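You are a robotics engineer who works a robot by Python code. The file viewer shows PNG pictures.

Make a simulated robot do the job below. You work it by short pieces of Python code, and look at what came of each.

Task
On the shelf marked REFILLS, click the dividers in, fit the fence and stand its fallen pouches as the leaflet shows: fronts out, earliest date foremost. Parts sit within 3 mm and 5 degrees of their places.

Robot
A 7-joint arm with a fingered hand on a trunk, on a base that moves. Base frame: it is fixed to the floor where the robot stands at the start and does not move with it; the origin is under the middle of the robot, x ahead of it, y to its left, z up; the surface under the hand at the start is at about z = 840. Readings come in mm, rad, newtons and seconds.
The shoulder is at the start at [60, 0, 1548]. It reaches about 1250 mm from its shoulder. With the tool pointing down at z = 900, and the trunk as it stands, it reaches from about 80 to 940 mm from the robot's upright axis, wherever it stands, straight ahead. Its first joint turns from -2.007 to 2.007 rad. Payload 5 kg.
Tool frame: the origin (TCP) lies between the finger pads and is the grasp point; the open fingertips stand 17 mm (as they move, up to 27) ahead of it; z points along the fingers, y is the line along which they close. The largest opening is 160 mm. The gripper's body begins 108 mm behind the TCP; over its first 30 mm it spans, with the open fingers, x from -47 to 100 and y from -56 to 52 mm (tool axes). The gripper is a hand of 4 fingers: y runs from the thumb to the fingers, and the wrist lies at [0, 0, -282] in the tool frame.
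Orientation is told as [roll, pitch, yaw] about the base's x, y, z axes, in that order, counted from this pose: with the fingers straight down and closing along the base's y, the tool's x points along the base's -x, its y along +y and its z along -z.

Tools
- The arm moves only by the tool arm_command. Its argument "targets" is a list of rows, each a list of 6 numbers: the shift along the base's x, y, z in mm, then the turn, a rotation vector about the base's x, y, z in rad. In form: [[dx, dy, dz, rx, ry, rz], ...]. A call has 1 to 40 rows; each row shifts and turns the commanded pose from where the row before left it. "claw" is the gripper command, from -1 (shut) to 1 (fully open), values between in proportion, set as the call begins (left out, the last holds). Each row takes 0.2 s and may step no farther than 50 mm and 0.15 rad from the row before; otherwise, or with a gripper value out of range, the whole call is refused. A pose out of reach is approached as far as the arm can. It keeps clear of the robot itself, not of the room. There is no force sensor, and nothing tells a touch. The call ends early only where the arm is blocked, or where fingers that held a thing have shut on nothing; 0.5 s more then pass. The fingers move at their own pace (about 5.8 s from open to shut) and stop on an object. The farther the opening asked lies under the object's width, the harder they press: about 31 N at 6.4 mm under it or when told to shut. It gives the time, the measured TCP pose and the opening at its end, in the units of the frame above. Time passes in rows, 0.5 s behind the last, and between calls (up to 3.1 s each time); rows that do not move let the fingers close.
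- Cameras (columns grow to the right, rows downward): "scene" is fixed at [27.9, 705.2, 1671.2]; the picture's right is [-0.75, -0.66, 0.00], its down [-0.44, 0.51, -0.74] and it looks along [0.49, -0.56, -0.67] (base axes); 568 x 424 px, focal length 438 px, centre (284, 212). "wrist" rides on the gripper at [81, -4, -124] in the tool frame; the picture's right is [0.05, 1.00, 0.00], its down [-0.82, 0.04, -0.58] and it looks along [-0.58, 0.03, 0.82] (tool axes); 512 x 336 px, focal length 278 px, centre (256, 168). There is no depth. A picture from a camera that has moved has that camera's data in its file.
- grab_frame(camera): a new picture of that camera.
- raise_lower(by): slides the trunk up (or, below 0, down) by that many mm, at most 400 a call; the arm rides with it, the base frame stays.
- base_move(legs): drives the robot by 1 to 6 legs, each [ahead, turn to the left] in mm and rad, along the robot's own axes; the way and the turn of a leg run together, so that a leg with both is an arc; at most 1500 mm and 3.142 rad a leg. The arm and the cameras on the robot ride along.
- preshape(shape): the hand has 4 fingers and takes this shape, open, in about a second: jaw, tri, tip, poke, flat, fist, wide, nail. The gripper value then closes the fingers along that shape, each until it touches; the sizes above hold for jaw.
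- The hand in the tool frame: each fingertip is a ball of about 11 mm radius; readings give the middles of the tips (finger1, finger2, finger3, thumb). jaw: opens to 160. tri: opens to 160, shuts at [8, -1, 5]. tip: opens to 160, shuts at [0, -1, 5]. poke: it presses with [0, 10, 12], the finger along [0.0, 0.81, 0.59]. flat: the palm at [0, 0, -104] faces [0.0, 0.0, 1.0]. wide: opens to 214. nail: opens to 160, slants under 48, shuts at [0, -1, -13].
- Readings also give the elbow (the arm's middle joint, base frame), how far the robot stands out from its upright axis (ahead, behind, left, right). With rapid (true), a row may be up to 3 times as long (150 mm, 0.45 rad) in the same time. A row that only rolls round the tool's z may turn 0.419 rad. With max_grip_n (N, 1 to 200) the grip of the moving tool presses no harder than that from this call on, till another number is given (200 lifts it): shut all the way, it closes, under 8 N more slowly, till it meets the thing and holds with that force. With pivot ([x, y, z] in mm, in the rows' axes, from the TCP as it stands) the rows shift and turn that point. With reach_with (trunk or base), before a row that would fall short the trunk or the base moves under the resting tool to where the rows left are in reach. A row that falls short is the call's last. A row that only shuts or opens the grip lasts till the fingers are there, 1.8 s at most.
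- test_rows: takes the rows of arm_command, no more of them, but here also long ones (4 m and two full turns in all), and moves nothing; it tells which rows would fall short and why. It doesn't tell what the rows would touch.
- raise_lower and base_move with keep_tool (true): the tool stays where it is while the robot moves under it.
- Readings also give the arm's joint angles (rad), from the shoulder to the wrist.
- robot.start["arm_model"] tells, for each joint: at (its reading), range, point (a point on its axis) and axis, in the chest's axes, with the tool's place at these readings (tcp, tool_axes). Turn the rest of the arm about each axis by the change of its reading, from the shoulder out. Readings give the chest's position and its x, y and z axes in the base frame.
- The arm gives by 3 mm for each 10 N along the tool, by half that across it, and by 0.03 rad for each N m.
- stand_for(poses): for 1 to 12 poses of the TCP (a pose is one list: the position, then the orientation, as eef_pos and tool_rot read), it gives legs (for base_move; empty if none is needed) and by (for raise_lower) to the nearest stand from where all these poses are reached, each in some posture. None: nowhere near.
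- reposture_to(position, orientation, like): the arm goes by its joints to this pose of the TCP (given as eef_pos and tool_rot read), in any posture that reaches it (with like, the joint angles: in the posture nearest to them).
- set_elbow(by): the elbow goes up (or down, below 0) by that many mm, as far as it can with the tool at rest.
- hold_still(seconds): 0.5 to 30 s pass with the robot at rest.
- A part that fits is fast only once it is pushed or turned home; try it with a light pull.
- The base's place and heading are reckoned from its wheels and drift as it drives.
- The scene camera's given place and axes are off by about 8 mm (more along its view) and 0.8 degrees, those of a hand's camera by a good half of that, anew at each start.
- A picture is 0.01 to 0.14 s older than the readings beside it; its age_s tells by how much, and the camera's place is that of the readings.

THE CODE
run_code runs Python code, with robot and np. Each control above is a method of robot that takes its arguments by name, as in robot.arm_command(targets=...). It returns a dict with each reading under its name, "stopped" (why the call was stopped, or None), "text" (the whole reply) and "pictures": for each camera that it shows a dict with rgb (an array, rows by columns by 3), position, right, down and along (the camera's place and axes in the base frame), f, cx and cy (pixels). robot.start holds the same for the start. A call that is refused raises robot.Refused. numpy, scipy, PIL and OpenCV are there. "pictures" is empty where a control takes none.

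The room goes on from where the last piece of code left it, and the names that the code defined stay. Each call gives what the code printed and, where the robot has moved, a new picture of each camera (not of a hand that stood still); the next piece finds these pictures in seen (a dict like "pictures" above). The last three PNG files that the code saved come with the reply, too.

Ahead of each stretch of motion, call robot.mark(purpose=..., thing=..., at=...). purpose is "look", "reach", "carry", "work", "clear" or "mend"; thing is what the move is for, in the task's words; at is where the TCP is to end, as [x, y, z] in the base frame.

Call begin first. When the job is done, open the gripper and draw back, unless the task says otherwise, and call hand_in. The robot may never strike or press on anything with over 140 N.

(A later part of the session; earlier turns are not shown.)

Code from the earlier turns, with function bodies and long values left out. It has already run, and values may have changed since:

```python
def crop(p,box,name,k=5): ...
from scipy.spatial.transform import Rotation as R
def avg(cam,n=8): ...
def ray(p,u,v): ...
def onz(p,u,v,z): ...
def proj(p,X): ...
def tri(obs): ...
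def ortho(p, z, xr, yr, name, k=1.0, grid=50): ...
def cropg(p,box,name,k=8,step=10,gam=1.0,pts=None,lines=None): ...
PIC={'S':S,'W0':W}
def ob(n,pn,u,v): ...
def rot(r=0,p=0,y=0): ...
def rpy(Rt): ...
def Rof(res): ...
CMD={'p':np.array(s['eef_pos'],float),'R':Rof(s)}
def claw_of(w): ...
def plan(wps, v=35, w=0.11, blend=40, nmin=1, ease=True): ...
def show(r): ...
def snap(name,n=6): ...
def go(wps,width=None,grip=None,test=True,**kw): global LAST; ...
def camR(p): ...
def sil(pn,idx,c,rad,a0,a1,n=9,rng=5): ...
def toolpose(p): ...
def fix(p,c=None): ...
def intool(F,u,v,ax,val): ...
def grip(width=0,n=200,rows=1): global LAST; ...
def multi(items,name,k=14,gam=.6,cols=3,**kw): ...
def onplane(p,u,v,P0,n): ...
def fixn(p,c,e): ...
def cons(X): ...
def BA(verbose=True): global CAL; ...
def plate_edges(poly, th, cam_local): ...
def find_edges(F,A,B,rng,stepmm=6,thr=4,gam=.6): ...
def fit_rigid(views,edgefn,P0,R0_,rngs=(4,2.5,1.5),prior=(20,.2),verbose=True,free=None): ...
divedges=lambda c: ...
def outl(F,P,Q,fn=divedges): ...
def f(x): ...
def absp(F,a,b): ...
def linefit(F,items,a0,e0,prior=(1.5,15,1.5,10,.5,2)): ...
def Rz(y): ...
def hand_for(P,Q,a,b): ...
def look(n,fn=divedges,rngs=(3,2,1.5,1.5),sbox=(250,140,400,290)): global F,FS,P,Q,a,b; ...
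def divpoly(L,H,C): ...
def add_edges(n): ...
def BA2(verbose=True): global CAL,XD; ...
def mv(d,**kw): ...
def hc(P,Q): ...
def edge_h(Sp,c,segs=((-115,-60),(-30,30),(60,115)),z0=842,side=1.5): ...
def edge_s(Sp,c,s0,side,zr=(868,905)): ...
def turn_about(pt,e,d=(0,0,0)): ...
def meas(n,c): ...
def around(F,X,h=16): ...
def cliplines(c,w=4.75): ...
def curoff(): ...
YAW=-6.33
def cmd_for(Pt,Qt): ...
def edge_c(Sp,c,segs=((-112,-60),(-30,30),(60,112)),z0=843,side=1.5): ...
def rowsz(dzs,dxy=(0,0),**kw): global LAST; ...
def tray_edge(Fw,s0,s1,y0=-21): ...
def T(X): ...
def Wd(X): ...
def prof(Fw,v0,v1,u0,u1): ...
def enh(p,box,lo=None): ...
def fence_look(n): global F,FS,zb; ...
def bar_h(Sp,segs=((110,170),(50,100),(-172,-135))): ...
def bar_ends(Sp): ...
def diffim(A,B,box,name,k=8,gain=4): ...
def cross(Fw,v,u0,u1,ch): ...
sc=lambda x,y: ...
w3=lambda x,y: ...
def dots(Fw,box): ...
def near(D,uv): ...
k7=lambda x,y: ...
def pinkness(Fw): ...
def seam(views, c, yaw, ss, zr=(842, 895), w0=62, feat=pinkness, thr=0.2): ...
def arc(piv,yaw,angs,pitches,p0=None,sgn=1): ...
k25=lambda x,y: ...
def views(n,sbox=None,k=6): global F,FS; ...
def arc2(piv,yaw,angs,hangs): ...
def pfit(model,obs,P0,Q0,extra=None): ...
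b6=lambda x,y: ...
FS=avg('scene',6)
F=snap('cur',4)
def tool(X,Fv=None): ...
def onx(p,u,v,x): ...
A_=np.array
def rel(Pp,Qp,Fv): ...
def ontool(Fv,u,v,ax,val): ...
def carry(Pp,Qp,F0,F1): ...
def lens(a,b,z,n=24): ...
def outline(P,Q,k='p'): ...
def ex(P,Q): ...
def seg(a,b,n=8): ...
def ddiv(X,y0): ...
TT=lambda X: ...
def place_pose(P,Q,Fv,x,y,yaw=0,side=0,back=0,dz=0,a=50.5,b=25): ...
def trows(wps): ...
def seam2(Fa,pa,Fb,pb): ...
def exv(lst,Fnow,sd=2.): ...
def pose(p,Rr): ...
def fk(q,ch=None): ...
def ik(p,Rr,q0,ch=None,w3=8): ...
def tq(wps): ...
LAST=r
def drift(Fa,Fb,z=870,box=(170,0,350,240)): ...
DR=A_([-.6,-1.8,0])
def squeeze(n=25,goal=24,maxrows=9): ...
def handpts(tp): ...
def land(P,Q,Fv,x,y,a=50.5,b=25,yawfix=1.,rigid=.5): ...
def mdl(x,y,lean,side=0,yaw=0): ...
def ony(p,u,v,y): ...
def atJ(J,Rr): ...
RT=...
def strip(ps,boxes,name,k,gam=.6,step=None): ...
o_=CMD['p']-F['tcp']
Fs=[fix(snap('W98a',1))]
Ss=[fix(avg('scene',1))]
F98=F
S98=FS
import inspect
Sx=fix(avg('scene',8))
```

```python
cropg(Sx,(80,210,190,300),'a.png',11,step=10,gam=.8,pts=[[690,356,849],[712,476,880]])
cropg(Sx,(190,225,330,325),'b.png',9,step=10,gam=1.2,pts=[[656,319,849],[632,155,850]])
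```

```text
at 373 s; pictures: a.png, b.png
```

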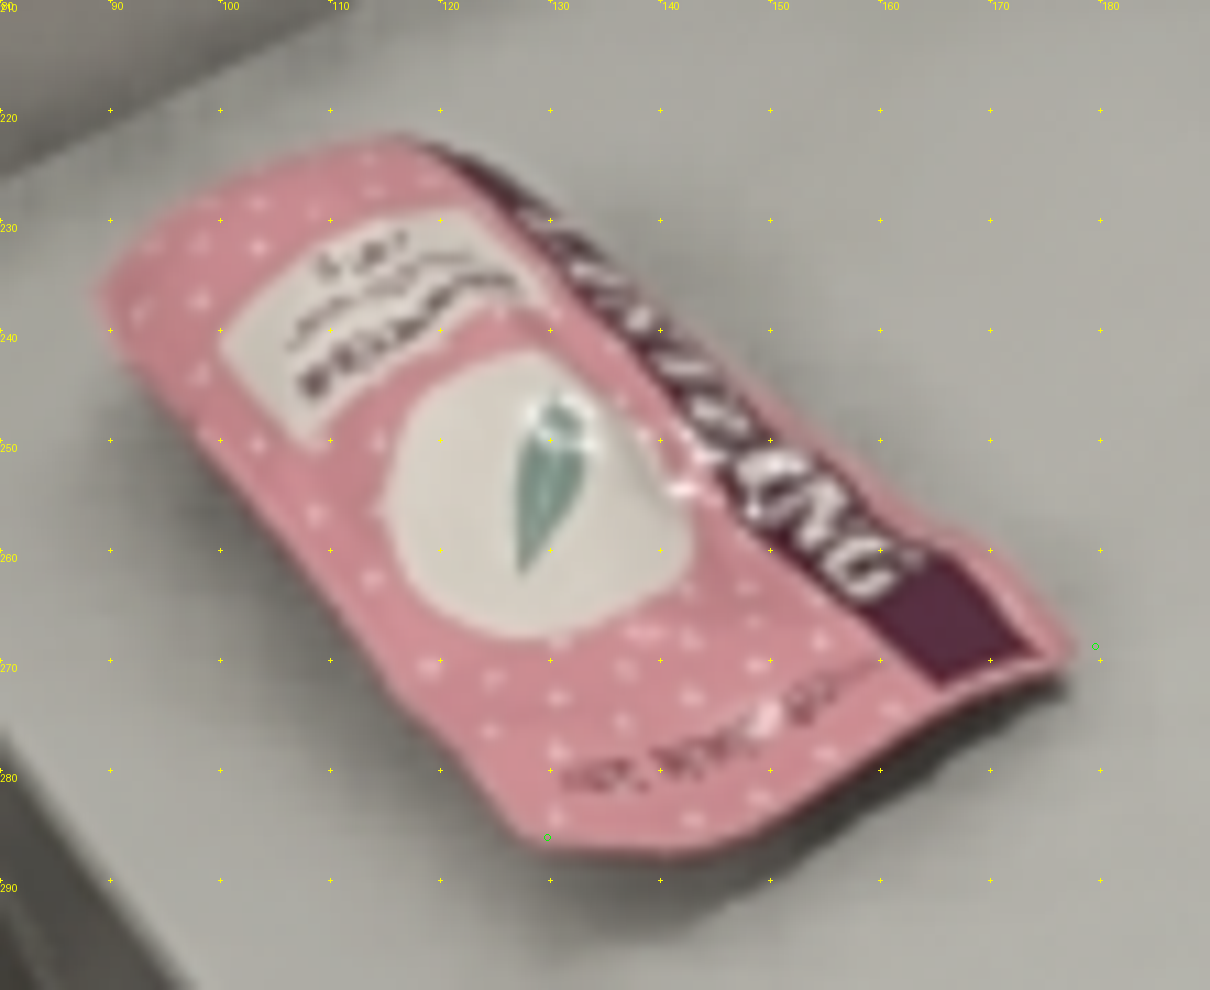

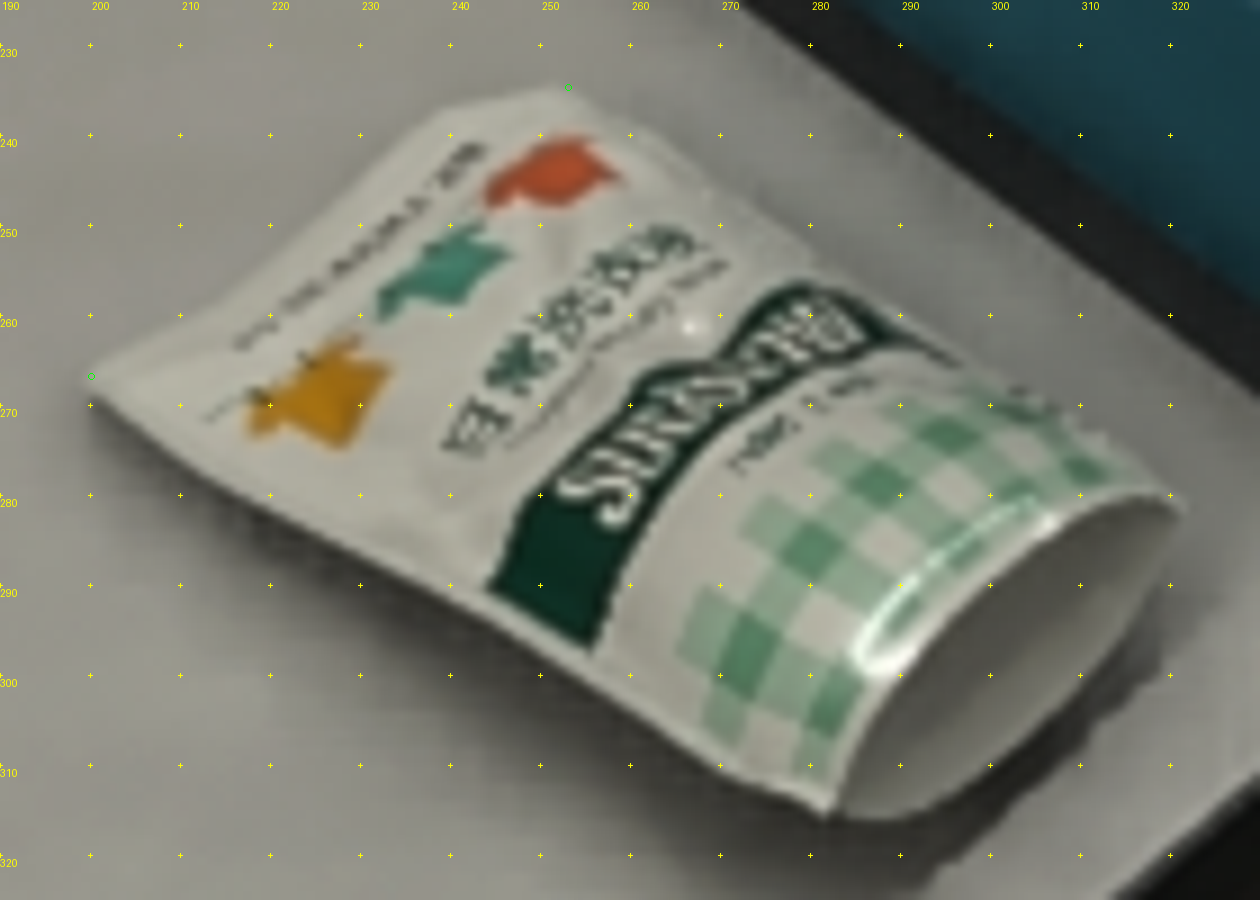

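```python
def RP(az,tilt,flip=False,roll=0):
    # hand points toward azimuth az (deg), tilted 'tilt' from vertical; thumb on the low side (flip: fingers low)
    return Rz(az)*R.from_euler('x',roll,degrees=True)*R.from_euler('y',-tilt,degrees=True)*rot(0,0,90 if flip else -90)
q=A_(LAST['joint angles'])
def seq(wps,q,ch=None,n=8,p0=None,R0_=None):
    pts,M=fk(q,ch);p=pts[-1]
    for a,b in wps:
        a=A_(a,float);dv=(b*M.inv()).as_rotvec();e=0;ql=[]
        for t in np.linspace(0,1,n+1)[1:]:
            q,er=ik(p+t*(a-p),R.from_rotvec(t*dv)*M,q,ch);e=max(e,er);ql.append(q)
        p,M=a,b;print(a.round(),q.round(2),round(e,1),'elbow',fk(q,ch)[0][3].round(),'wrist',fk(q,ch)[0][5].round())
    return q
pg=A_([715,430,875.])
base=[(CMD['p']+[0,0,120],CMD['R']),([620,430,1000],RP(-3.5,45)),(pg,RP(-3.5,45)),([880,410,1080],RP(-3.5,30))]
q1=seq(base,q)
print('cw');seq([([700,350,1200],rot(0,20,180)),(Wd([-110,88,1160]),RP(YAW,20,True)),(Wd([-110,88,1035]),RP(YAW,30,True))],q1)
print('ccw');seq([([700,350,1200],rot(0,-20,0)),(Wd([-110,88,1160]),RP(YAW,20,True)),(Wd([-110,88,1035]),RP(YAW,30,True))],q1)
print(tq(base))
```

```text
[ 459.    9. 1122.] [ 0.14  1.02  0.18  2.3   0.36 -0.44 -0.34] 0.0 elbow [ 423.  -58. 1851.] wrist [ 391.   14. 1395.]
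[ 620.  430. 1000.] [-0.64  1.46  0.19  1.51  0.95 -0.81 -0.35] 0.0 elbow [ 376.  304. 1639.] wrist [ 421.  442. 1199.]
[715. 430. 875.] [-0.58  1.78  0.18  0.97  1.04 -0.65 -0.61] 0.0 elbow [ 374.  270. 1479.] wrist [ 516.  442. 1074.]
[ 880.  410. 1080.] [-0.42  1.54  0.21  0.79  2.18 -0.52 -1.91] 0.0 elbow [ 431.  213. 1601.] wrist [ 739.  419. 1324.]
cw
[ 700.  350. 1200.] [-0.38  1.05  0.19  1.59  2.1  -0.36 -0.16] 0.0 elbow [ 397.  175. 1840.] wrist [ 604.  350. 1465.]
[ 396.   12. 1160.] [ 0.17  0.99  0.23  2.51  0.3  -0.73  2.91] 0.0 elbow [ 415.  -66. 1864.] wrist [ 300.   23. 1425.]
[ 396.   12. 1035.] [ 0.22  1.4   0.22  2.36  0.17 -1.15  2.9 ] 0.0 elbow [ 469.  -98. 1670.] wrist [ 256.   28. 1279.]
ccw
[ 700.  350. 1200.] [-0.11  1.14  0.58  1.62  1.58 -0.62 -3.  ] 12.2 elbow [ 442.   75. 1803.] wrist [ 590.  348. 1460.]
[ 396.   12. 1160.] [-0.11  0.97 -0.03  2.51  0.07 -0.69 -3.  ] 11.9 elbow [ 413.   43. 1873.] wrist [ 300.   23. 1425.]
[ 396.   12. 1035.] [-0.14  1.36 -0.03  2.36  0.11 -1.1  -2.96] 0.0 elbow [ 471.   69. 1686.] wrist [ 256.   28. 1279.]
ok
at 373 s; pictures: scene, wrist
```

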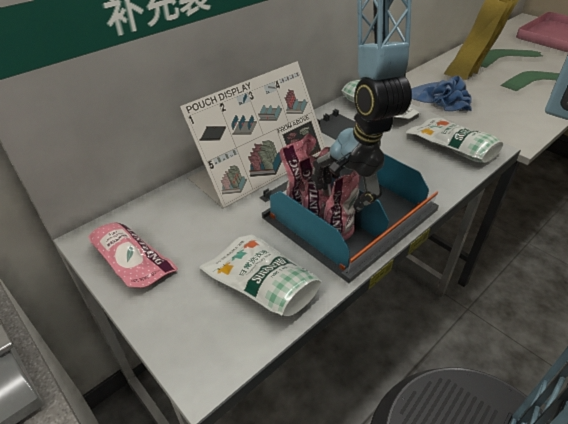

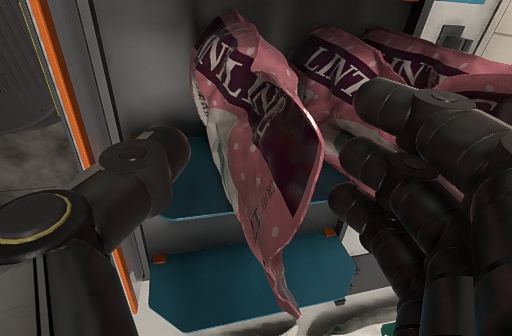

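```python
p0=CMD['p'].copy()
robot.mark(purpose='clear',thing='pink pouch 17 JUL 28',at=[float(x) for x in p0+[-4,0,115]])
rows,pe,qe=plan([(p0+[-4,0,135],None),([520,200,1130],RP(-4,25)),([632,433,925],RP(-3.5,45))],v=35,blend=30)
print(len(rows),robot.test_rows(targets=rows)['text'])
k=5
print(np.cumsum(A_(rows)[:,:3],0)[:8].round())
r=robot.arm_command(targets=rows[:k]);print(r['stopped'],r['eef_pos'])
robot.mark(purpose='reach',thing='pink pouch 09 JAN 28',at=[718.,430.,880.])
r=robot.arm_command(targets=rows[k:],claw=claw_of(50));LAST=r;show(r);print(r['stopped']);CMD['p']=pe;CMD['R']=qe
views('100',sbox=(70,120,400,320),k=4)
```

```text
21 every row is in reach
fingertips at the last pose, as now bent (base frame): [[672.0, 459.0, 953.0], [670.0, 429.0, 953.0], [668.0, 400.0, 953.0], [598.0, 434.0, 884.0]]
[[ -0.   0.  14.]
 [ -1.   0.  43.]
 [ -2.   0.  77.]
 [ -3.   0. 111.]
 [  0.  13. 131.]
 [ 10.  42. 133.]
 [ 21.  75. 132.]
 [ 32. 107. 131.]]
None [458.6, 19.8, 1131.4]
t 377.7 pos [630.1, 431.7, 922.6] rpy [ 45.09  -0.34 -93.85] w 49.5 stop None
   cmd [ 458.95    8.54 1001.82] [ 14.     0.   -94.33] q [-0.597, 1.635, 0.239, 1.321, 0.92, -0.827, -0.421] elbow [380.7, 289.3, 1552.6] chest [-79.9, 0.2, 1629.1]
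None
tcp [629.74 430.89 921.48] [ 76.35 529.86 921.48] sd 2.4479372986891454
at 378 s; pictures: scene, wrist, b.png, a.png
```

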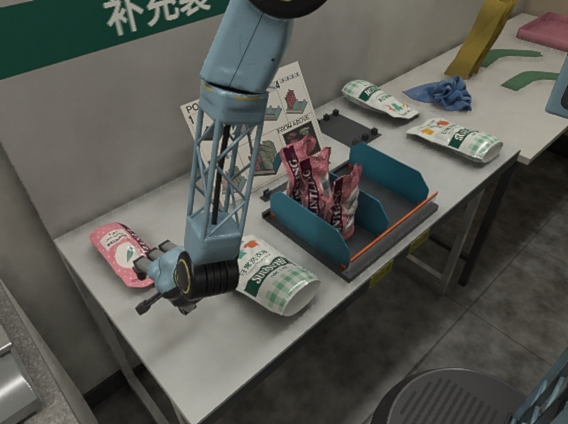

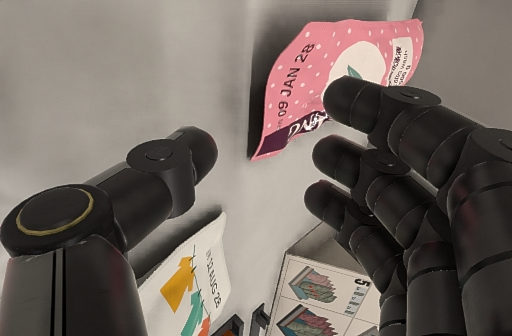

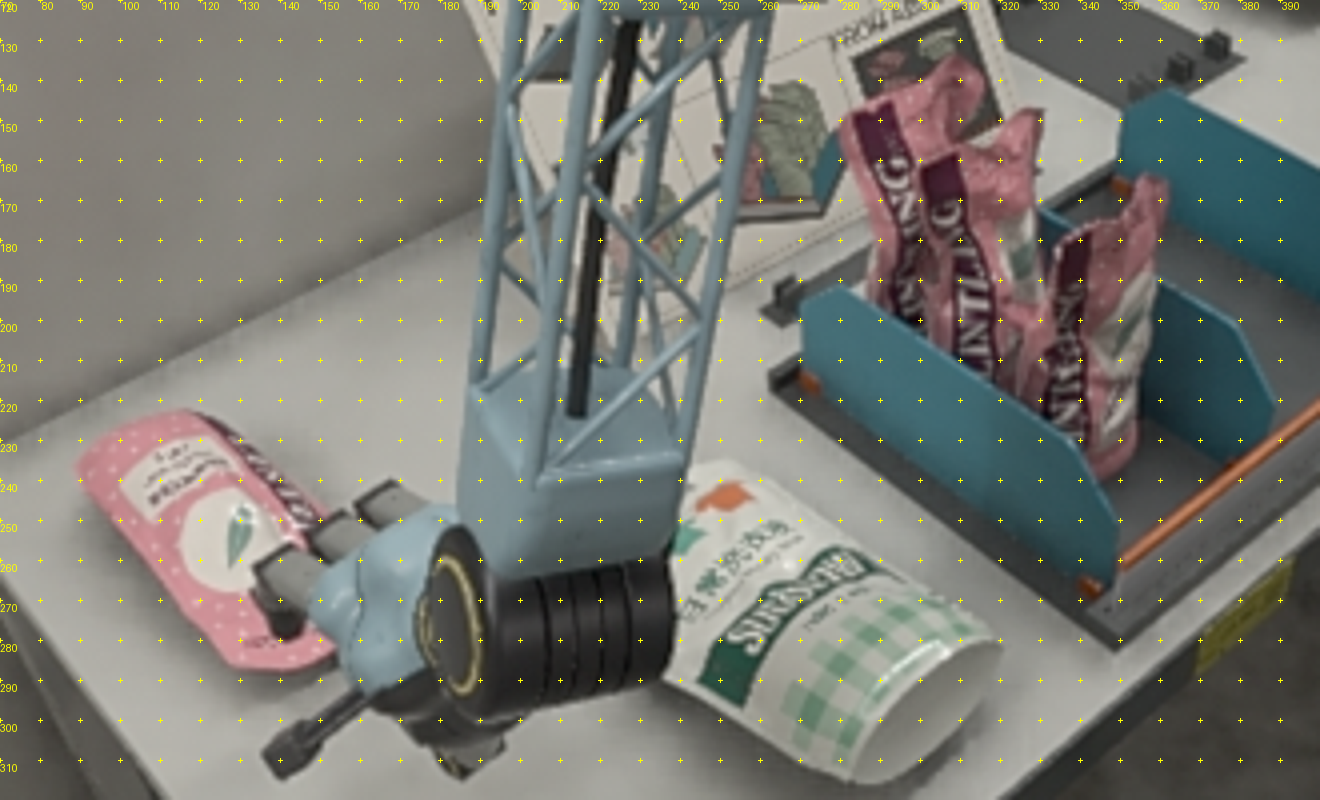

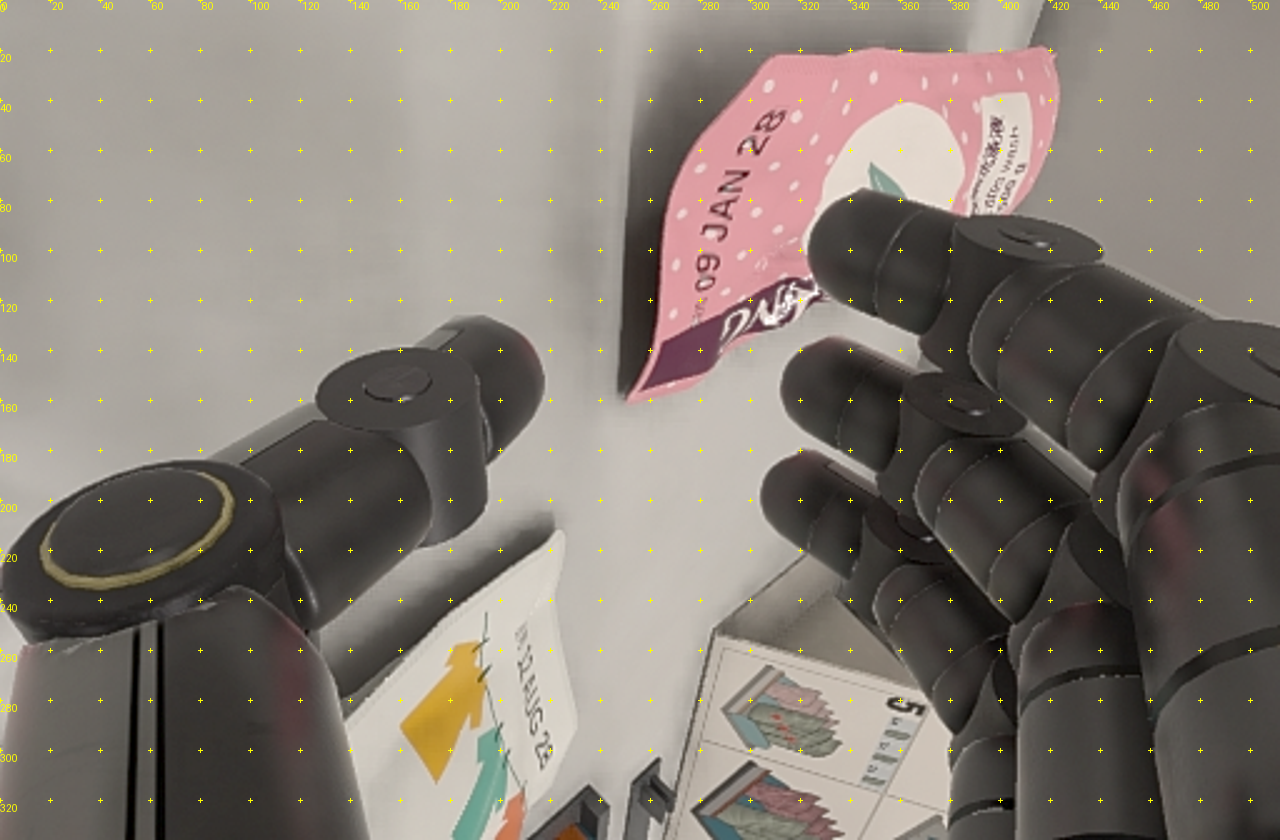

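```python
PIC['Sx']=Sx
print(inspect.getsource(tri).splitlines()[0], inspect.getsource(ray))
Ft=dict(F);Ft['position']=F['position']-DR
for n,a,b in [('TL',(250.5,160.5),(177.7,268.8)),('CL',(310,22),(127.3,286.2)),('cut',(275,58),(145,287)),('PR',(265.5,136.5),(165.5,272.3)),('leaf',(347.5,65),(127.5,262)),('BR',(418,18.5),(88,237)),('d1',(272,85),(149,279.5)),('d2',(279.5,59.5),(142.7,284)),('d3',(307.5,34.5),(130.5,283.5)),('wTL',(224,212),(199.3,267.3)),('wcut',(231,290),(238.5,237.2)),('wy',(174.5,312.5),(227.5,274.7)),('wy2',(160,292),(233.3,266))]:
    print(n,*tri([(Ft,*a),(Sx,*b)]))
seam2(Ft,[(262,140),(264,110),(267,80),(290,42),(330,22),(350,19)],Sx,[(177.7,268.8),(166,274.5),(156,280.5),(147,286.5),(140,287.3),(127.3,286.2),(115,273),(100,253)])
seam2(Ft,[(200,233),(180,250),(160,269),(140,286)],Sx,[(199.3,267.3),(212,277),(230,286.5),(245,294.5),(269,310.5),(282,315.5)])
print(F['tips']);print(F['tcp']+F['R'].apply(F['tips']))
```

```text
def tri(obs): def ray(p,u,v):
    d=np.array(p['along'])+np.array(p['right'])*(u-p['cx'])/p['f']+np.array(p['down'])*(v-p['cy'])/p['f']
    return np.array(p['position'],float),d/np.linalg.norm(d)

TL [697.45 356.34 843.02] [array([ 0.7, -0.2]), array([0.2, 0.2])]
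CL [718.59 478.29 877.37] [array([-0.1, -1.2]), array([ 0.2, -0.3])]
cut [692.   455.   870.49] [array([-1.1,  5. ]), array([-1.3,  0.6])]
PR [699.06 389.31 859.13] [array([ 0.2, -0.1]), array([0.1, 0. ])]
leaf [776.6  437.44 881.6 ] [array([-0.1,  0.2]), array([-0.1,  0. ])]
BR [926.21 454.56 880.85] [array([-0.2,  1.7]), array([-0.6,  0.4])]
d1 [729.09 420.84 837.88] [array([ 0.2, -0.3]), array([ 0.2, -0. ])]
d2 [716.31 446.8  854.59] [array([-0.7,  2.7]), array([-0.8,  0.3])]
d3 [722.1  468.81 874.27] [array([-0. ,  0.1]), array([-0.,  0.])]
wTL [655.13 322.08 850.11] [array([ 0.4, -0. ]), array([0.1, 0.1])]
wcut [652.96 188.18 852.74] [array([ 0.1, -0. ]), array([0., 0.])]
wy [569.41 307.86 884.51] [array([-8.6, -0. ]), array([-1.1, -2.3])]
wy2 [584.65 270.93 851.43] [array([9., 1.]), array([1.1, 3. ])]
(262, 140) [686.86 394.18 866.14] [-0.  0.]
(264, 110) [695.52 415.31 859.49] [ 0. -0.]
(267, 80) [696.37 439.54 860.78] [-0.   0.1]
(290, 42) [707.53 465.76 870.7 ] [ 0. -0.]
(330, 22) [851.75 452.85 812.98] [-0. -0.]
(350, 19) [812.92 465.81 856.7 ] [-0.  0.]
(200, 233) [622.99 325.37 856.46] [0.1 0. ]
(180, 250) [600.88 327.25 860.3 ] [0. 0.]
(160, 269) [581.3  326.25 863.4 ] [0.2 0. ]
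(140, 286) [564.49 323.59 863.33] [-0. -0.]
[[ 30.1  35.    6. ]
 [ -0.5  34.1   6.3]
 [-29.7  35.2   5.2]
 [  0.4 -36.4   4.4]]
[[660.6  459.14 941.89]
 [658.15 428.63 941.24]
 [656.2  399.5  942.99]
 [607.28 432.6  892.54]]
at 378 s; pictures: none, as the robot has not moved
```

```python
robot.mark(purpose='reach',thing='pink pouch 09 JAN 28',at=[726.,425.,885.])
go([([692,427,886],None),([726,425,885],None)],v=14,blend=12)
views('101',sbox=(80,200,220,320),k=8)
print(F['tcp']+F['R'].apply(F['tips']))
```

```text
t 380.0 pos [725.1, 424.2, 881.5] rpy [ 44.92  -0.23 -93.79] w 48.4 stop None
   cmd [726. 425. 885.] [ 45.   -0.  -93.5] q [-0.552, 1.78, 0.213, 0.972, 1.025, -0.661, -0.644] elbow [381.7, 261.2, 1482.1] chest [-80.4, -0.1, 1629.1]
tcp [723.66 424.67 881.51] [170.39 534.03 881.51] sd 3.086293407012642
[[754.59 452.87 901.88]
 [752.13 422.36 901.17]
 [750.19 393.24 902.86]
 [700.94 426.06 853.5 ]]
at 380 s; pictures: scene, wrist, b.png, a.png
```

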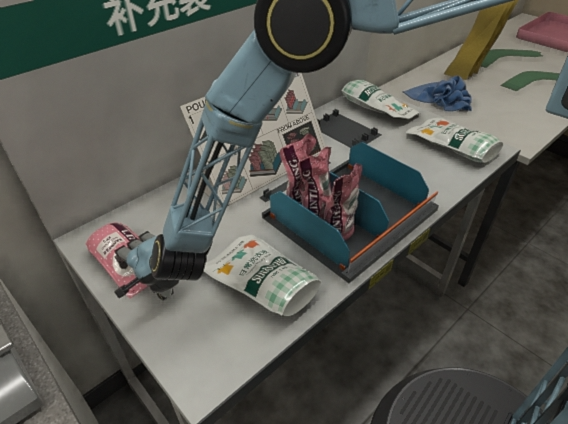

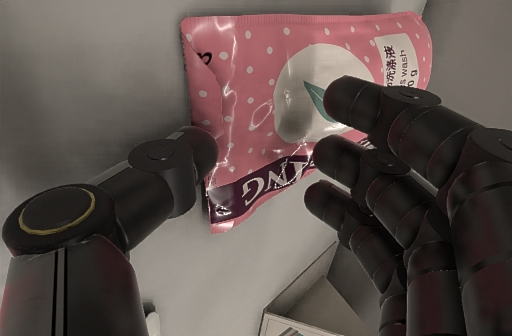

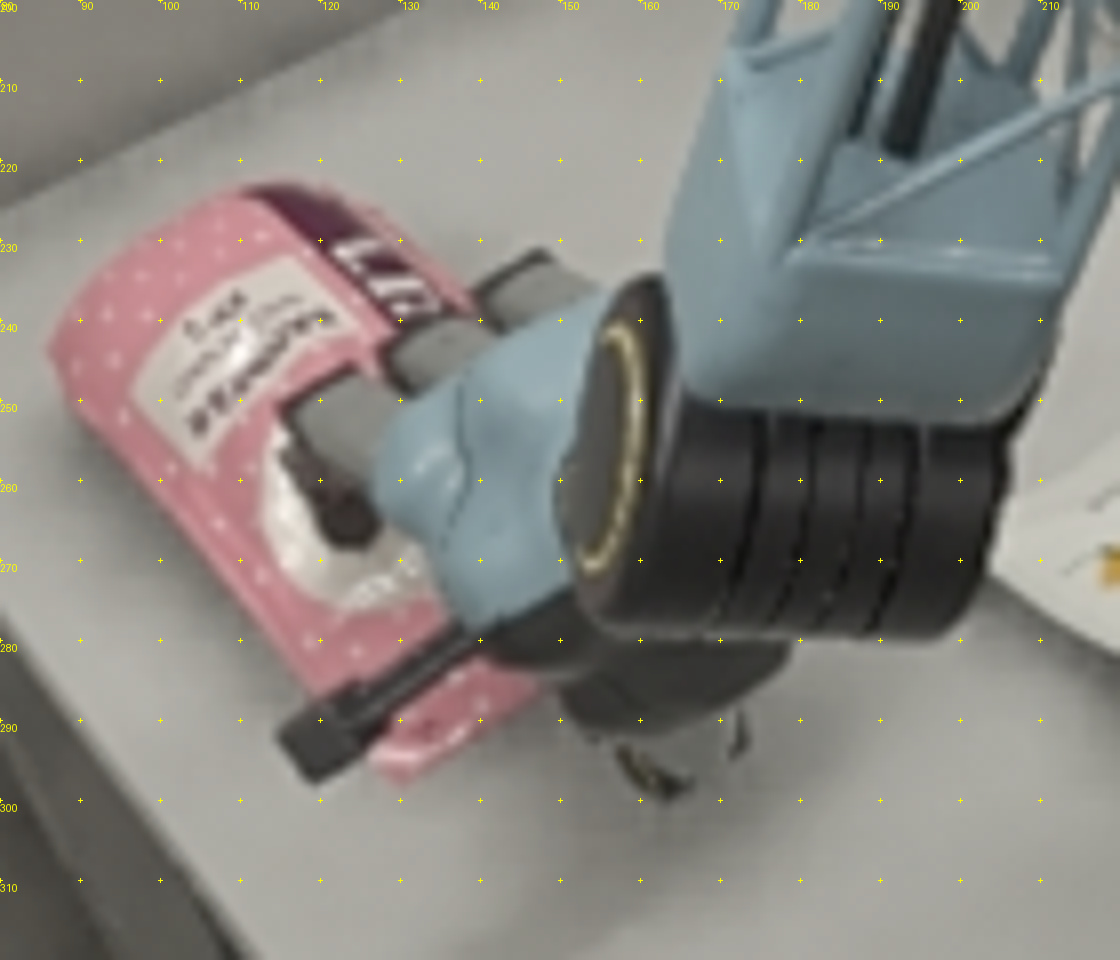

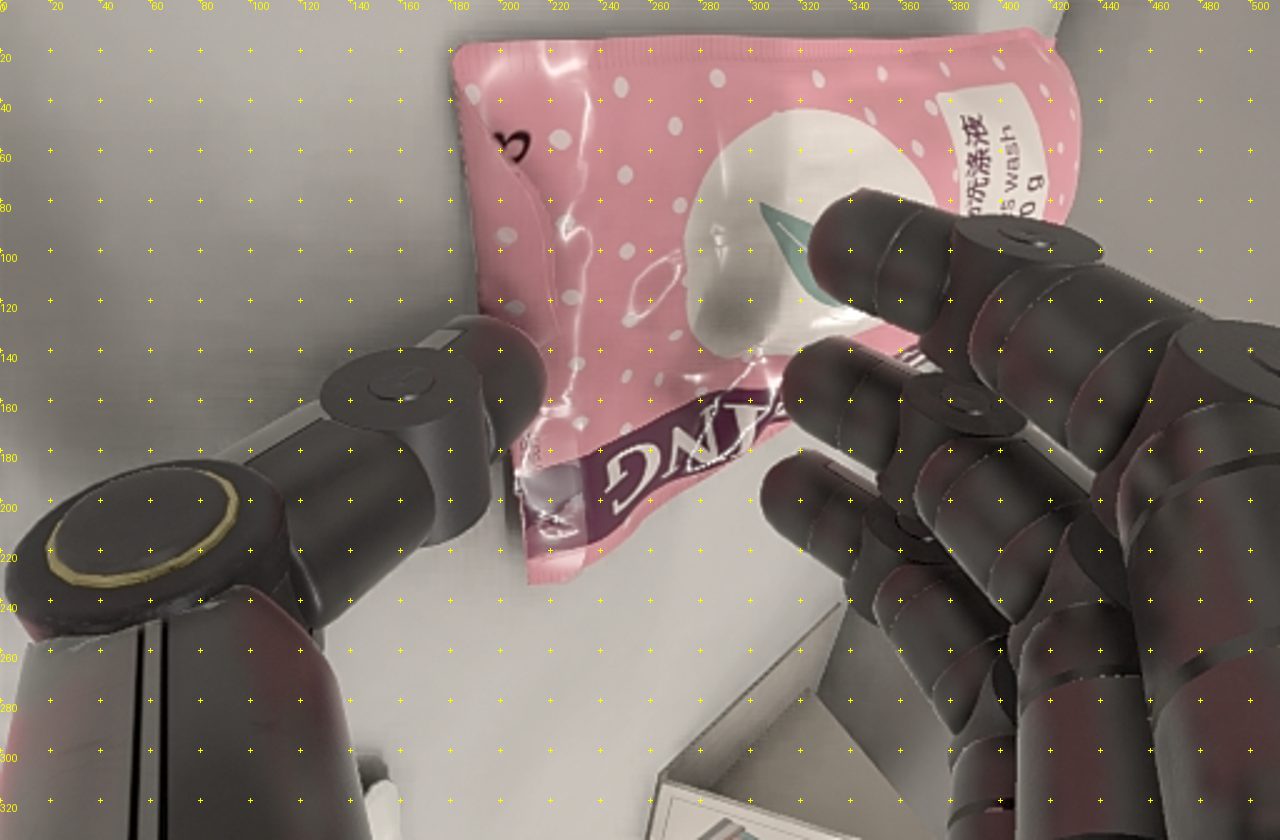

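```python
F1=fix(snap('W101b',8));S1=fix(avg('scene',8))
cropg(F1,(150,0,300,245),'a.png',5,step=10,gam=.7)
for n,a,b in [('CL',(182,21),(130,298)),('8',(205,58),(133.5,291)),('BR',(413,12),(85.5,244)),('labTR',(375,37),(104.5,259)),('labBR',(404,33.5),(96.5,249.5)),('d',(287,31.5),(118.5,281.5)),('d',(327,31.5),(111.5,272.7))]:
    Ft=dict(F1);Ft['position']=F1['position']-DR
    X,e=tri([(Ft,*a),(S1,*b)]);print(n,X,e,tool(X+DR,F1))
cropg(S1,(95,255,180,315),'b.png',14,step=5,gam=.8)
for uv in [(211,233),(207,190),(191,120),(220,100),(215,75),(222,130)]: print(uv,[onz(Ft,*uv,z).round() for z in (843,850,860,870)])
```

```text
CL [704.09 487.72 854.62] [array([ 0.2, -1.6]), array([ 0.2, -0.1])] [ 59.89 -35.93   1.7 ]
8 [705.87 474.9  864.88] [array([1.3, 1.6]), array([-0.1,  0.3])] [ 47.17 -26.87  -3.65]
BR [929.44 466.36 862.15] [array([-0.3,  2.5]), array([-0.6,  0.5])] [ 53.53 129.33 156.43]
labTR [835.31 464.92 873.84] [array([ 0.1, -0.5]), array([ 0.1, -0.1])] [45.78 71.25 81.83]
labBR [873.79 461.84 878.34] [array([ 0. , -0.1]), array([ 0., -0.])] [ 45.25 101.72 105.95]
d [764.13 476.86 856.92] [array([-0., -3.]), array([ 0.5, -0.4])] [53.04  8.53 42.98]
d [796.96 473.07 860.6 ] [array([ 0.2, -3.2]), array([ 0.6, -0.5])] [51.42 34.47 63.73]
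(211, 233) [array([711., 348., 843.]), array([706., 358., 850.]), array([700., 372., 860.]), array([694., 386., 870.])]
(207, 190) [array([712., 389., 843.]), array([708., 396., 850.]), array([701., 407., 860.]), array([695., 417., 870.])]
(191, 120) [array([708., 440., 843.]), array([704., 444., 850.]), array([698., 450., 860.]), array([692., 456., 870.])]
(220, 100) [array([728., 444., 843.]), array([723., 448., 850.]), array([715., 454., 860.]), array([707., 460., 870.])]
(215, 75) [array([726., 458., 843.]), array([721., 462., 850.]), array([713., 466., 860.]), array([706., 470., 870.])]
(222, 130) [array([728., 426., 843.]), array([722., 431., 850.]), array([715., 438., 860.]), array([707., 445., 870.])]
at 380 s; pictures: a.png, b.png
```

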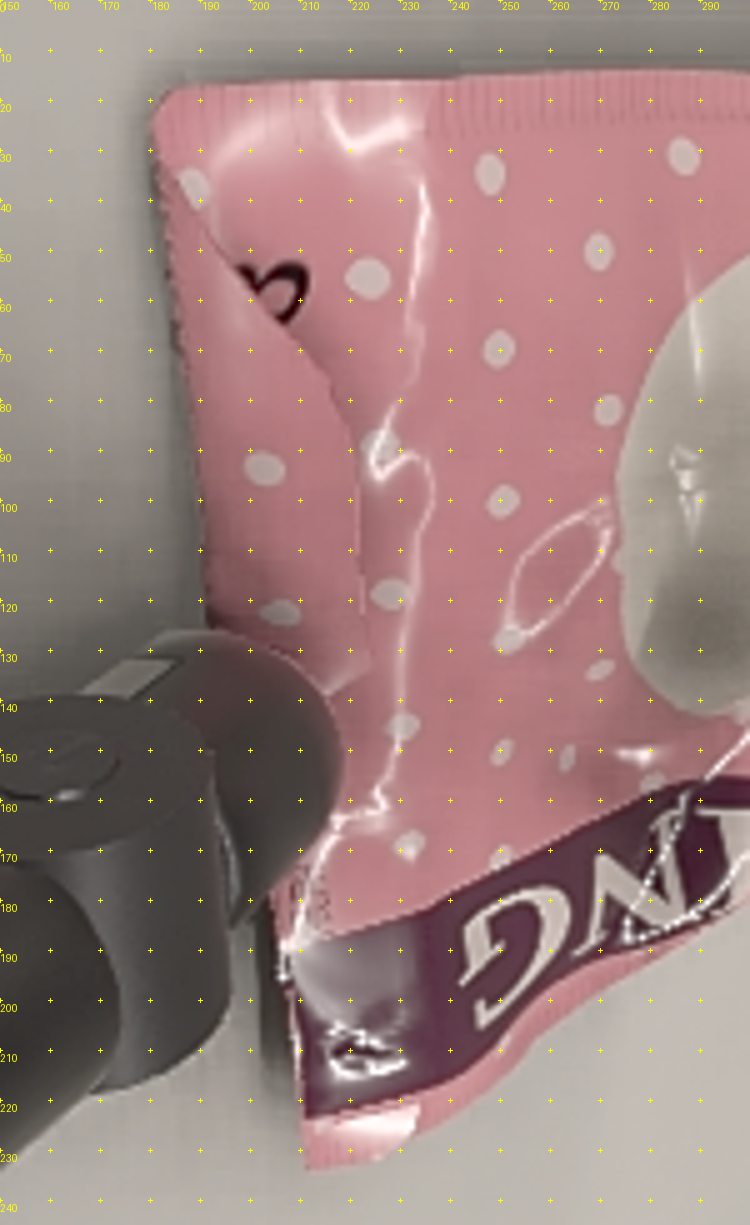

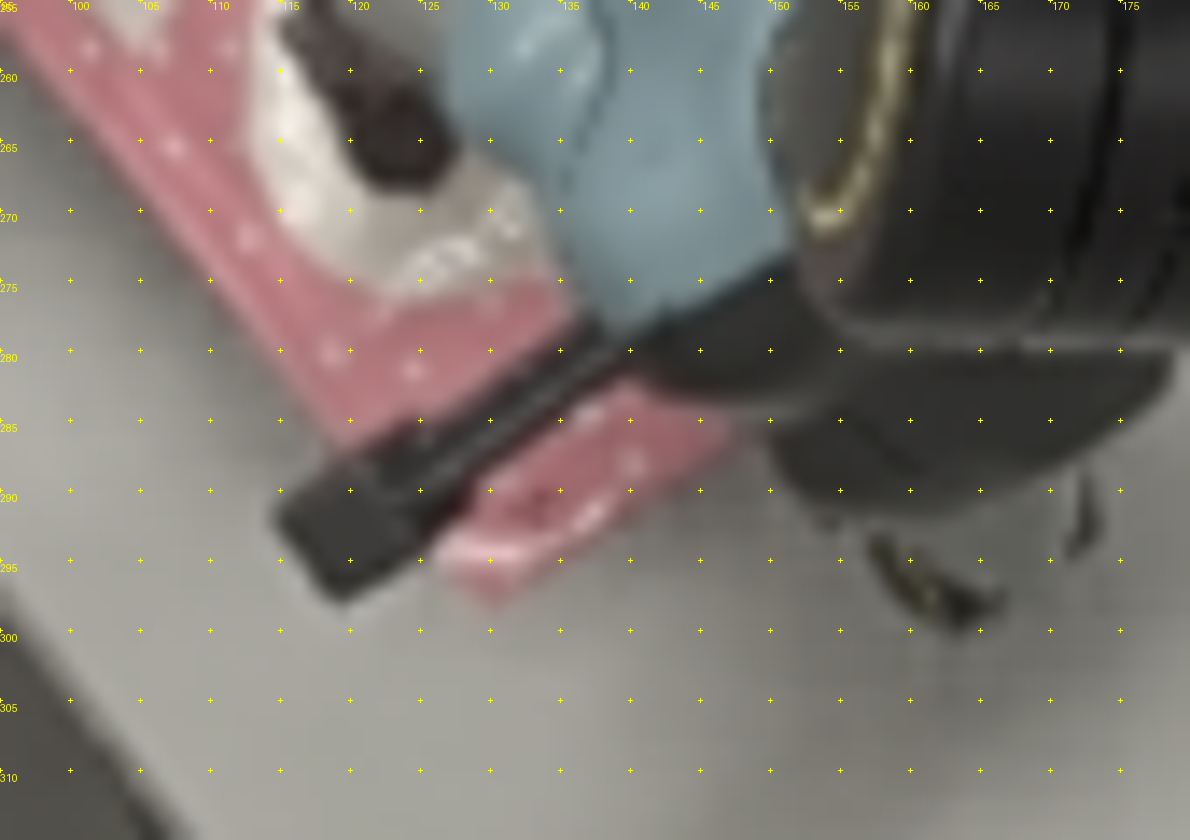

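```python
OFF=A_([2.3,.3,3.5])
def by_thumb(X,Rr,w): return A_(X,float)-Rr.apply([0.4,-(w/2+12.3),4.2])+OFF
def by_finger(X,Rr,w): return A_(X,float)-Rr.apply([0,(w/2+10.3),6])+OFF
th=A_([701,426,853.5])
wps=[(by_thumb(th+[dx,dy,dz],RP(-3.5,t),w),RP(-3.5,t)) for t,w,dx,dy,dz in [(36,57,0,0,1),(26,60,1,-1,1),(17,60,1,-1,.5),(9,60,2,-1,0)]]
robot.mark(purpose='mend',thing='pink pouch 09 JAN 28',at=[float(x) for x in wps[-1][0]])
go(wps,width=60,v=14,w=.08,blend=6)
views('102',sbox=(80,200,220,320),k=8)
print(F['tcp']+F['R'].apply(F['tips']))
```

```text
TEST: would fall short: row 9 (row 9: the arm would meet the robot's body; short by 3.0 mm and 0.07 rad; the last pose is in reach with the trunk moved by -50.0 mm; with reach_with the robot looks for a place from which the rows are in reach)
fingertips at the last pose, as now bent (base frame): [[783.0, 449.0, 865.0], [781.0, 419.0, 865.0], [779.0, 389.0, 865.0], [711.0, 423.0, 856.0]]
Traceback (most recent call last):
  File "code171", line 7, in <module>
    go(wps,width=60,v=14,w=.08,blend=6)
    ~~^^^^^^^^^^^^^^^^^^^^^^^^^^^^^^^^^
  File "code6", line 8, in go
    if not t['text'].startswith('every row is in reach'): print('TEST:',t['text']); raise RuntimeError('falls short')
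                                                                                    ^^^^^^^^^^^^^^^^^^^^^^^^^^^^^^^^^
RuntimeError: falls short
at 380 s; pictures: scene, wrist
```

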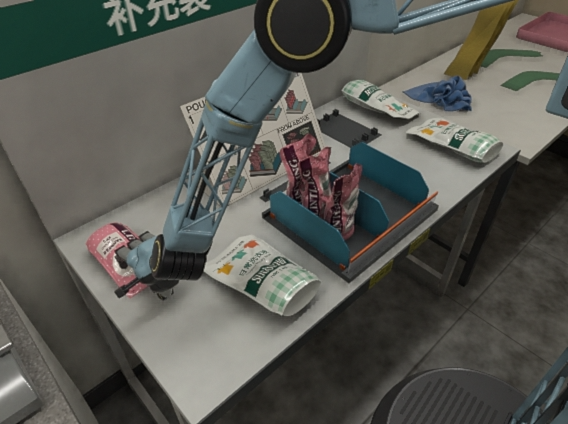

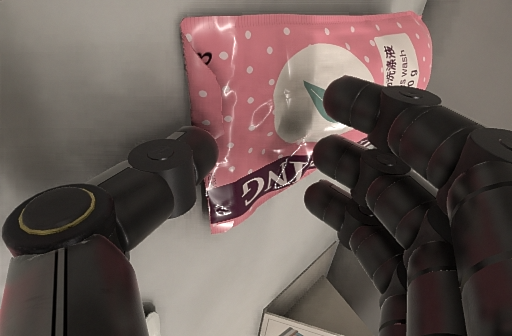

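```python
q=A_(LAST['joint angles']);ch=A_(LAST['chest position'])
for dz in (-60,-110):
    print(dz);c=ch+[0,0,dz]
    q0,e=ik(CMD['p'],CMD['R'],q,c)
    q1=seq(wps+[([765,421,862],RP(-3.5,9)),([790,415,960],RP(-3.5,15)),([790,400,1080],RP(-3.5,25)),([650,300,1220],rot(0,25,180)),(Wd([-115,88,1160]),RP(YAW,15,True)),(Wd([-110,88,1010]),RP(YAW,15,True))],q0,c)
```

```text
-60
[734. 424. 885.] [-0.51  1.61  0.21  1.11  1.25 -0.53 -0.86] 0.0 elbow [ 409.  250. 1507.] wrist [ 568.  434. 1113.]
[740. 423. 880.] [-0.48  1.62  0.22  1.    1.77 -0.43 -1.4 ] 0.0 elbow [ 416.  236. 1503.] wrist [ 617.  430. 1133.]
[743. 423. 874.] [-0.45  1.66  0.24  0.85  2.29 -0.5  -1.95] 0.0 elbow [ 418.  226. 1482.] wrist [ 661.  428. 1143.]
[746. 422. 868.] [-0.45  1.74  0.25  0.63  2.63 -0.68 -2.3 ] 0.0 elbow [ 411.  220. 1442.] wrist [ 702.  425. 1146.]
[765. 421. 862.] [-0.46  1.83  0.25  0.44  2.69 -0.77 -2.39] 0.0 elbow [ 397.  219. 1400.] wrist [ 721.  424. 1140.]
[790. 415. 960.] [-0.42  1.56  0.24  0.83  2.48 -0.61 -2.17] 0.0 elbow [ 432.  211. 1532.] wrist [ 717.  419. 1232.]
[ 790.  400. 1080.] [-0.4   1.28  0.23  1.22  2.05 -0.48 -1.7 ] 0.0 elbow [ 428.  200. 1670.] wrist [ 671.  407. 1335.]
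[ 650.  300. 1220.] [-0.33  0.84  0.21  1.89  1.62 -0.34  0.32] 0.0 elbow [ 355.  138. 1871.] wrist [ 531.  300. 1475.]
[ 391.   13. 1160.] [ 0.19  0.8   0.25  2.55  0.43 -0.5   2.8 ] 0.0 elbow [ 363.  -63. 1885.] wrist [ 318.   21. 1432.]
[ 396.   12. 1010.] [ 0.23  1.2   0.25  2.36  0.34 -0.7   2.79] 0.0 elbow [ 449. -101. 1711.] wrist [ 323.   20. 1282.]
-110
[734. 424. 885.] [-0.5   1.51  0.21  1.22  1.25 -0.54 -0.85] 0.0 elbow [ 414.  249. 1508.] wrist [ 568.  434. 1113.]
[740. 423. 880.] [-0.47  1.52  0.22  1.12  1.75 -0.44 -1.37] 0.0 elbow [ 422.  234. 1505.] wrist [ 617.  430. 1133.]
[743. 423. 874.] [-0.44  1.55  0.24  0.98  2.27 -0.49 -1.91] 0.0 elbow [ 427.  223. 1486.] wrist [ 661.  428. 1143.]
[746. 422. 868.] [-0.43  1.62  0.25  0.8   2.6  -0.65 -2.25] 0.0 elbow [ 426.  217. 1454.] wrist [ 702.  425. 1146.]
[765. 421. 862.] [-0.43  1.67  0.25  0.68  2.64 -0.7  -2.32] 0.0 elbow [ 422.  216. 1426.] wrist [ 721.  424. 1140.]
[790. 415. 960.] [-0.41  1.46  0.24  0.94  2.48 -0.61 -2.15] 0.0 elbow [ 436.  207. 1532.] wrist [ 717.  419. 1232.]
[ 790.  400. 1080.] [-0.4   1.2   0.23  1.27  2.1  -0.49 -1.75] 0.0 elbow [ 419.  195. 1660.] wrist [ 671.  407. 1335.]
[ 650.  300. 1220.] [-0.33  0.75  0.21  1.9   1.84 -0.35  0.11] 0.0 elbow [ 328.  129. 1855.] wrist [ 531.  300. 1475.]
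[ 391.   13. 1160.] [ 0.17  0.66  0.25  2.57  0.53 -0.36  2.73] 5.3 elbow [ 314.  -48. 1889.] wrist [ 325.   21. 1432.]
[ 396.   12. 1010.] [ 0.22  1.08  0.25  2.43  0.36 -0.65  2.81] 0.9 elbow [ 430.  -87. 1719.] wrist [ 323.   20. 1282.]
at 380 s; pictures: none, as the robot has not moved
```

```python
def trunk(by,keep=True):
    global LAST
    p0=A_(LAST['eef_pos']);R0_=Rof(LAST)
    r=robot.raise_lower(by=by,keep_tool=keep);LAST=r
    if not keep: CMD['p']=CMD['p']+[0,0,by]
    print('trunk moved; tcp change',A_(r['eef_pos'])-p0,r['stopped']);show(r)
trunk(-70)
go(wps,width=60,v=14,w=.08,blend=6)
views('102',sbox=(80,200,220,320),k=8)
print(F['tcp']+F['R'].apply(F['tips']))
```

```text
trunk moved; tcp change [ 0.5 -0.8  1.3] None
t 382.0 pos [725.6, 423.4, 882.8] rpy [ 44.92  -0.23 -93.79] w 49.7 stop None
   cmd [726. 425. 885.] [ 45.   -0.  -93.5] q [-0.527, 1.627, 0.227, 1.168, 0.993, -0.698, -0.602] elbow [403.3, 258.0, 1491.4] chest [-81.1, 0.7, 1559.2]
t 384.5 pos [745.3, 422.0, 869.5] rpy [ 10.03  -0.29 -93.56] w 60.8 stop None
   cmd [746.32 422.39 867.77] [  9.    0.  -93.5] q [-0.291, 1.791, 0.723, 0.689, 1.955, -0.794, -2.075] elbow [429.7, 169.3, 1422.1] chest [-81.2, 0.0, 1560.8]
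tcp [744.38 423.01 868.22] [191.16 534.66 868.22] sd 2.8179449297312273
[[787.04 450.9  869.24]
 [785.63 420.54 870.05]
 [783.54 391.41 869.49]
 [702.99 424.53 857.23]]
at 385 s; pictures: scene, wrist, b.png, a.png
```

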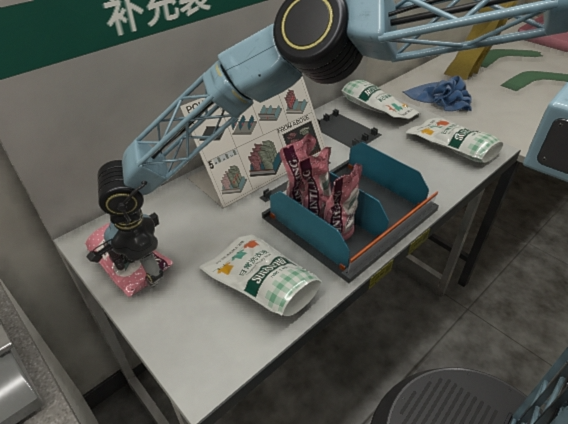

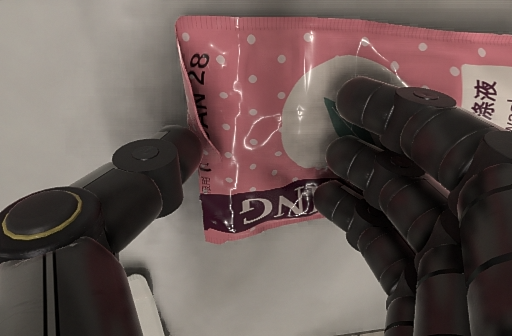

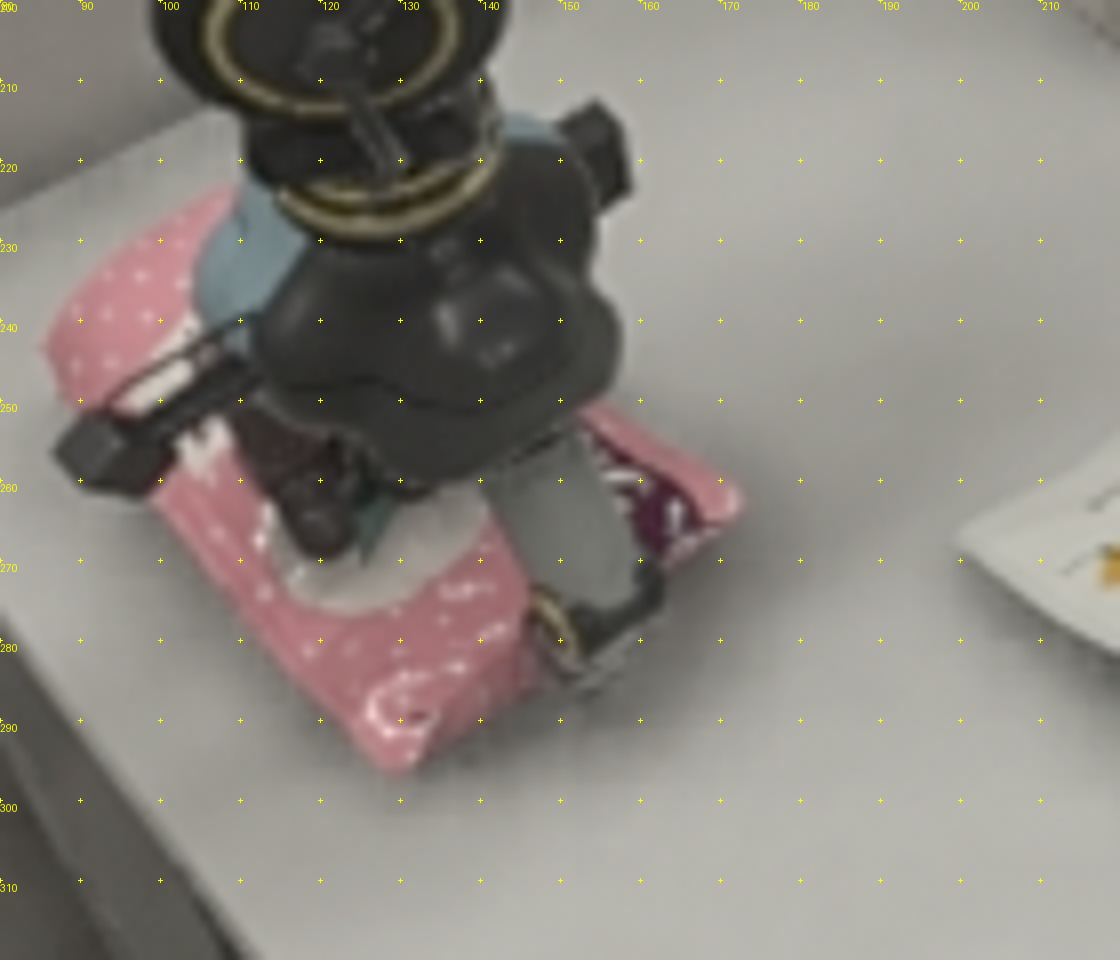

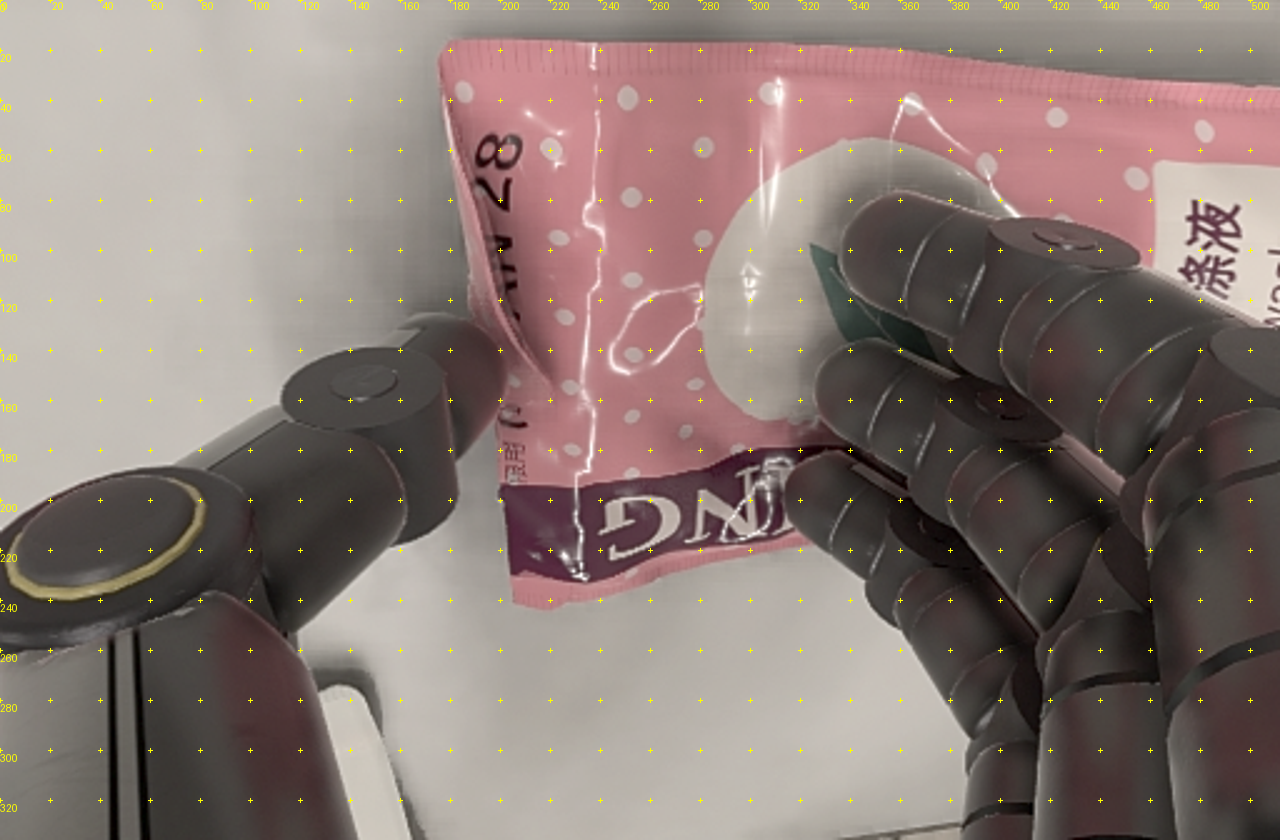

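```python
def tr(Fv):
    q=dict(Fv);q['position']=Fv['position']-DR;return q
def tris(L,Fv=None,Sv=None):
    Fv=F if Fv is None else Fv;Sv=FS if Sv is None else Sv;out={}
    for n,a,b in L:
        X,e=tri([(tr(Fv),*a),(Sv,*b)]);out[n]=X;print(n,X.round(1),'T',T(X).round(1),e,'tool',tool(X+DR,Fv).round(1))
    return out
tris([('CL',(177,20),(129.5,296.5)),('TLf',(205,240),(172,264)),('8',(200,60),(132.3,289.3)),('d',(308,37),(118.5,281.3))])
F1=fix(snap('W102b',8));cropg(F1,(150,0,300,245),'a.png',5,step=10,gam=.6)
```

```text
CL [711.3 485.6 851.6] T [151.3 593.2 851.6] [array([-0. , -0.2]), array([ 0., -0.])] tool [ 58.6 -39.7   9.3]
TLf [707.7 362.7 860. ] T [161.4 470.7 860. ] [array([-0.2, -0.3]), array([ 0. , -0.1])] tool [-64.3 -34.3   2.6]
8 [718.4 471.2 858. ] T [160.  579.7 858. ] [array([0. , 0.3]), array([-0.,  0.])] tool [ 44.7 -30.7   4.5]
d [765.4 477.7 855.9] T [206.1 591.3 855.9] [array([ 0., -0.]), array([ 0., -0.])] tool [54.1 14.7 14.7]
at 385 s; pictures: a.png
```

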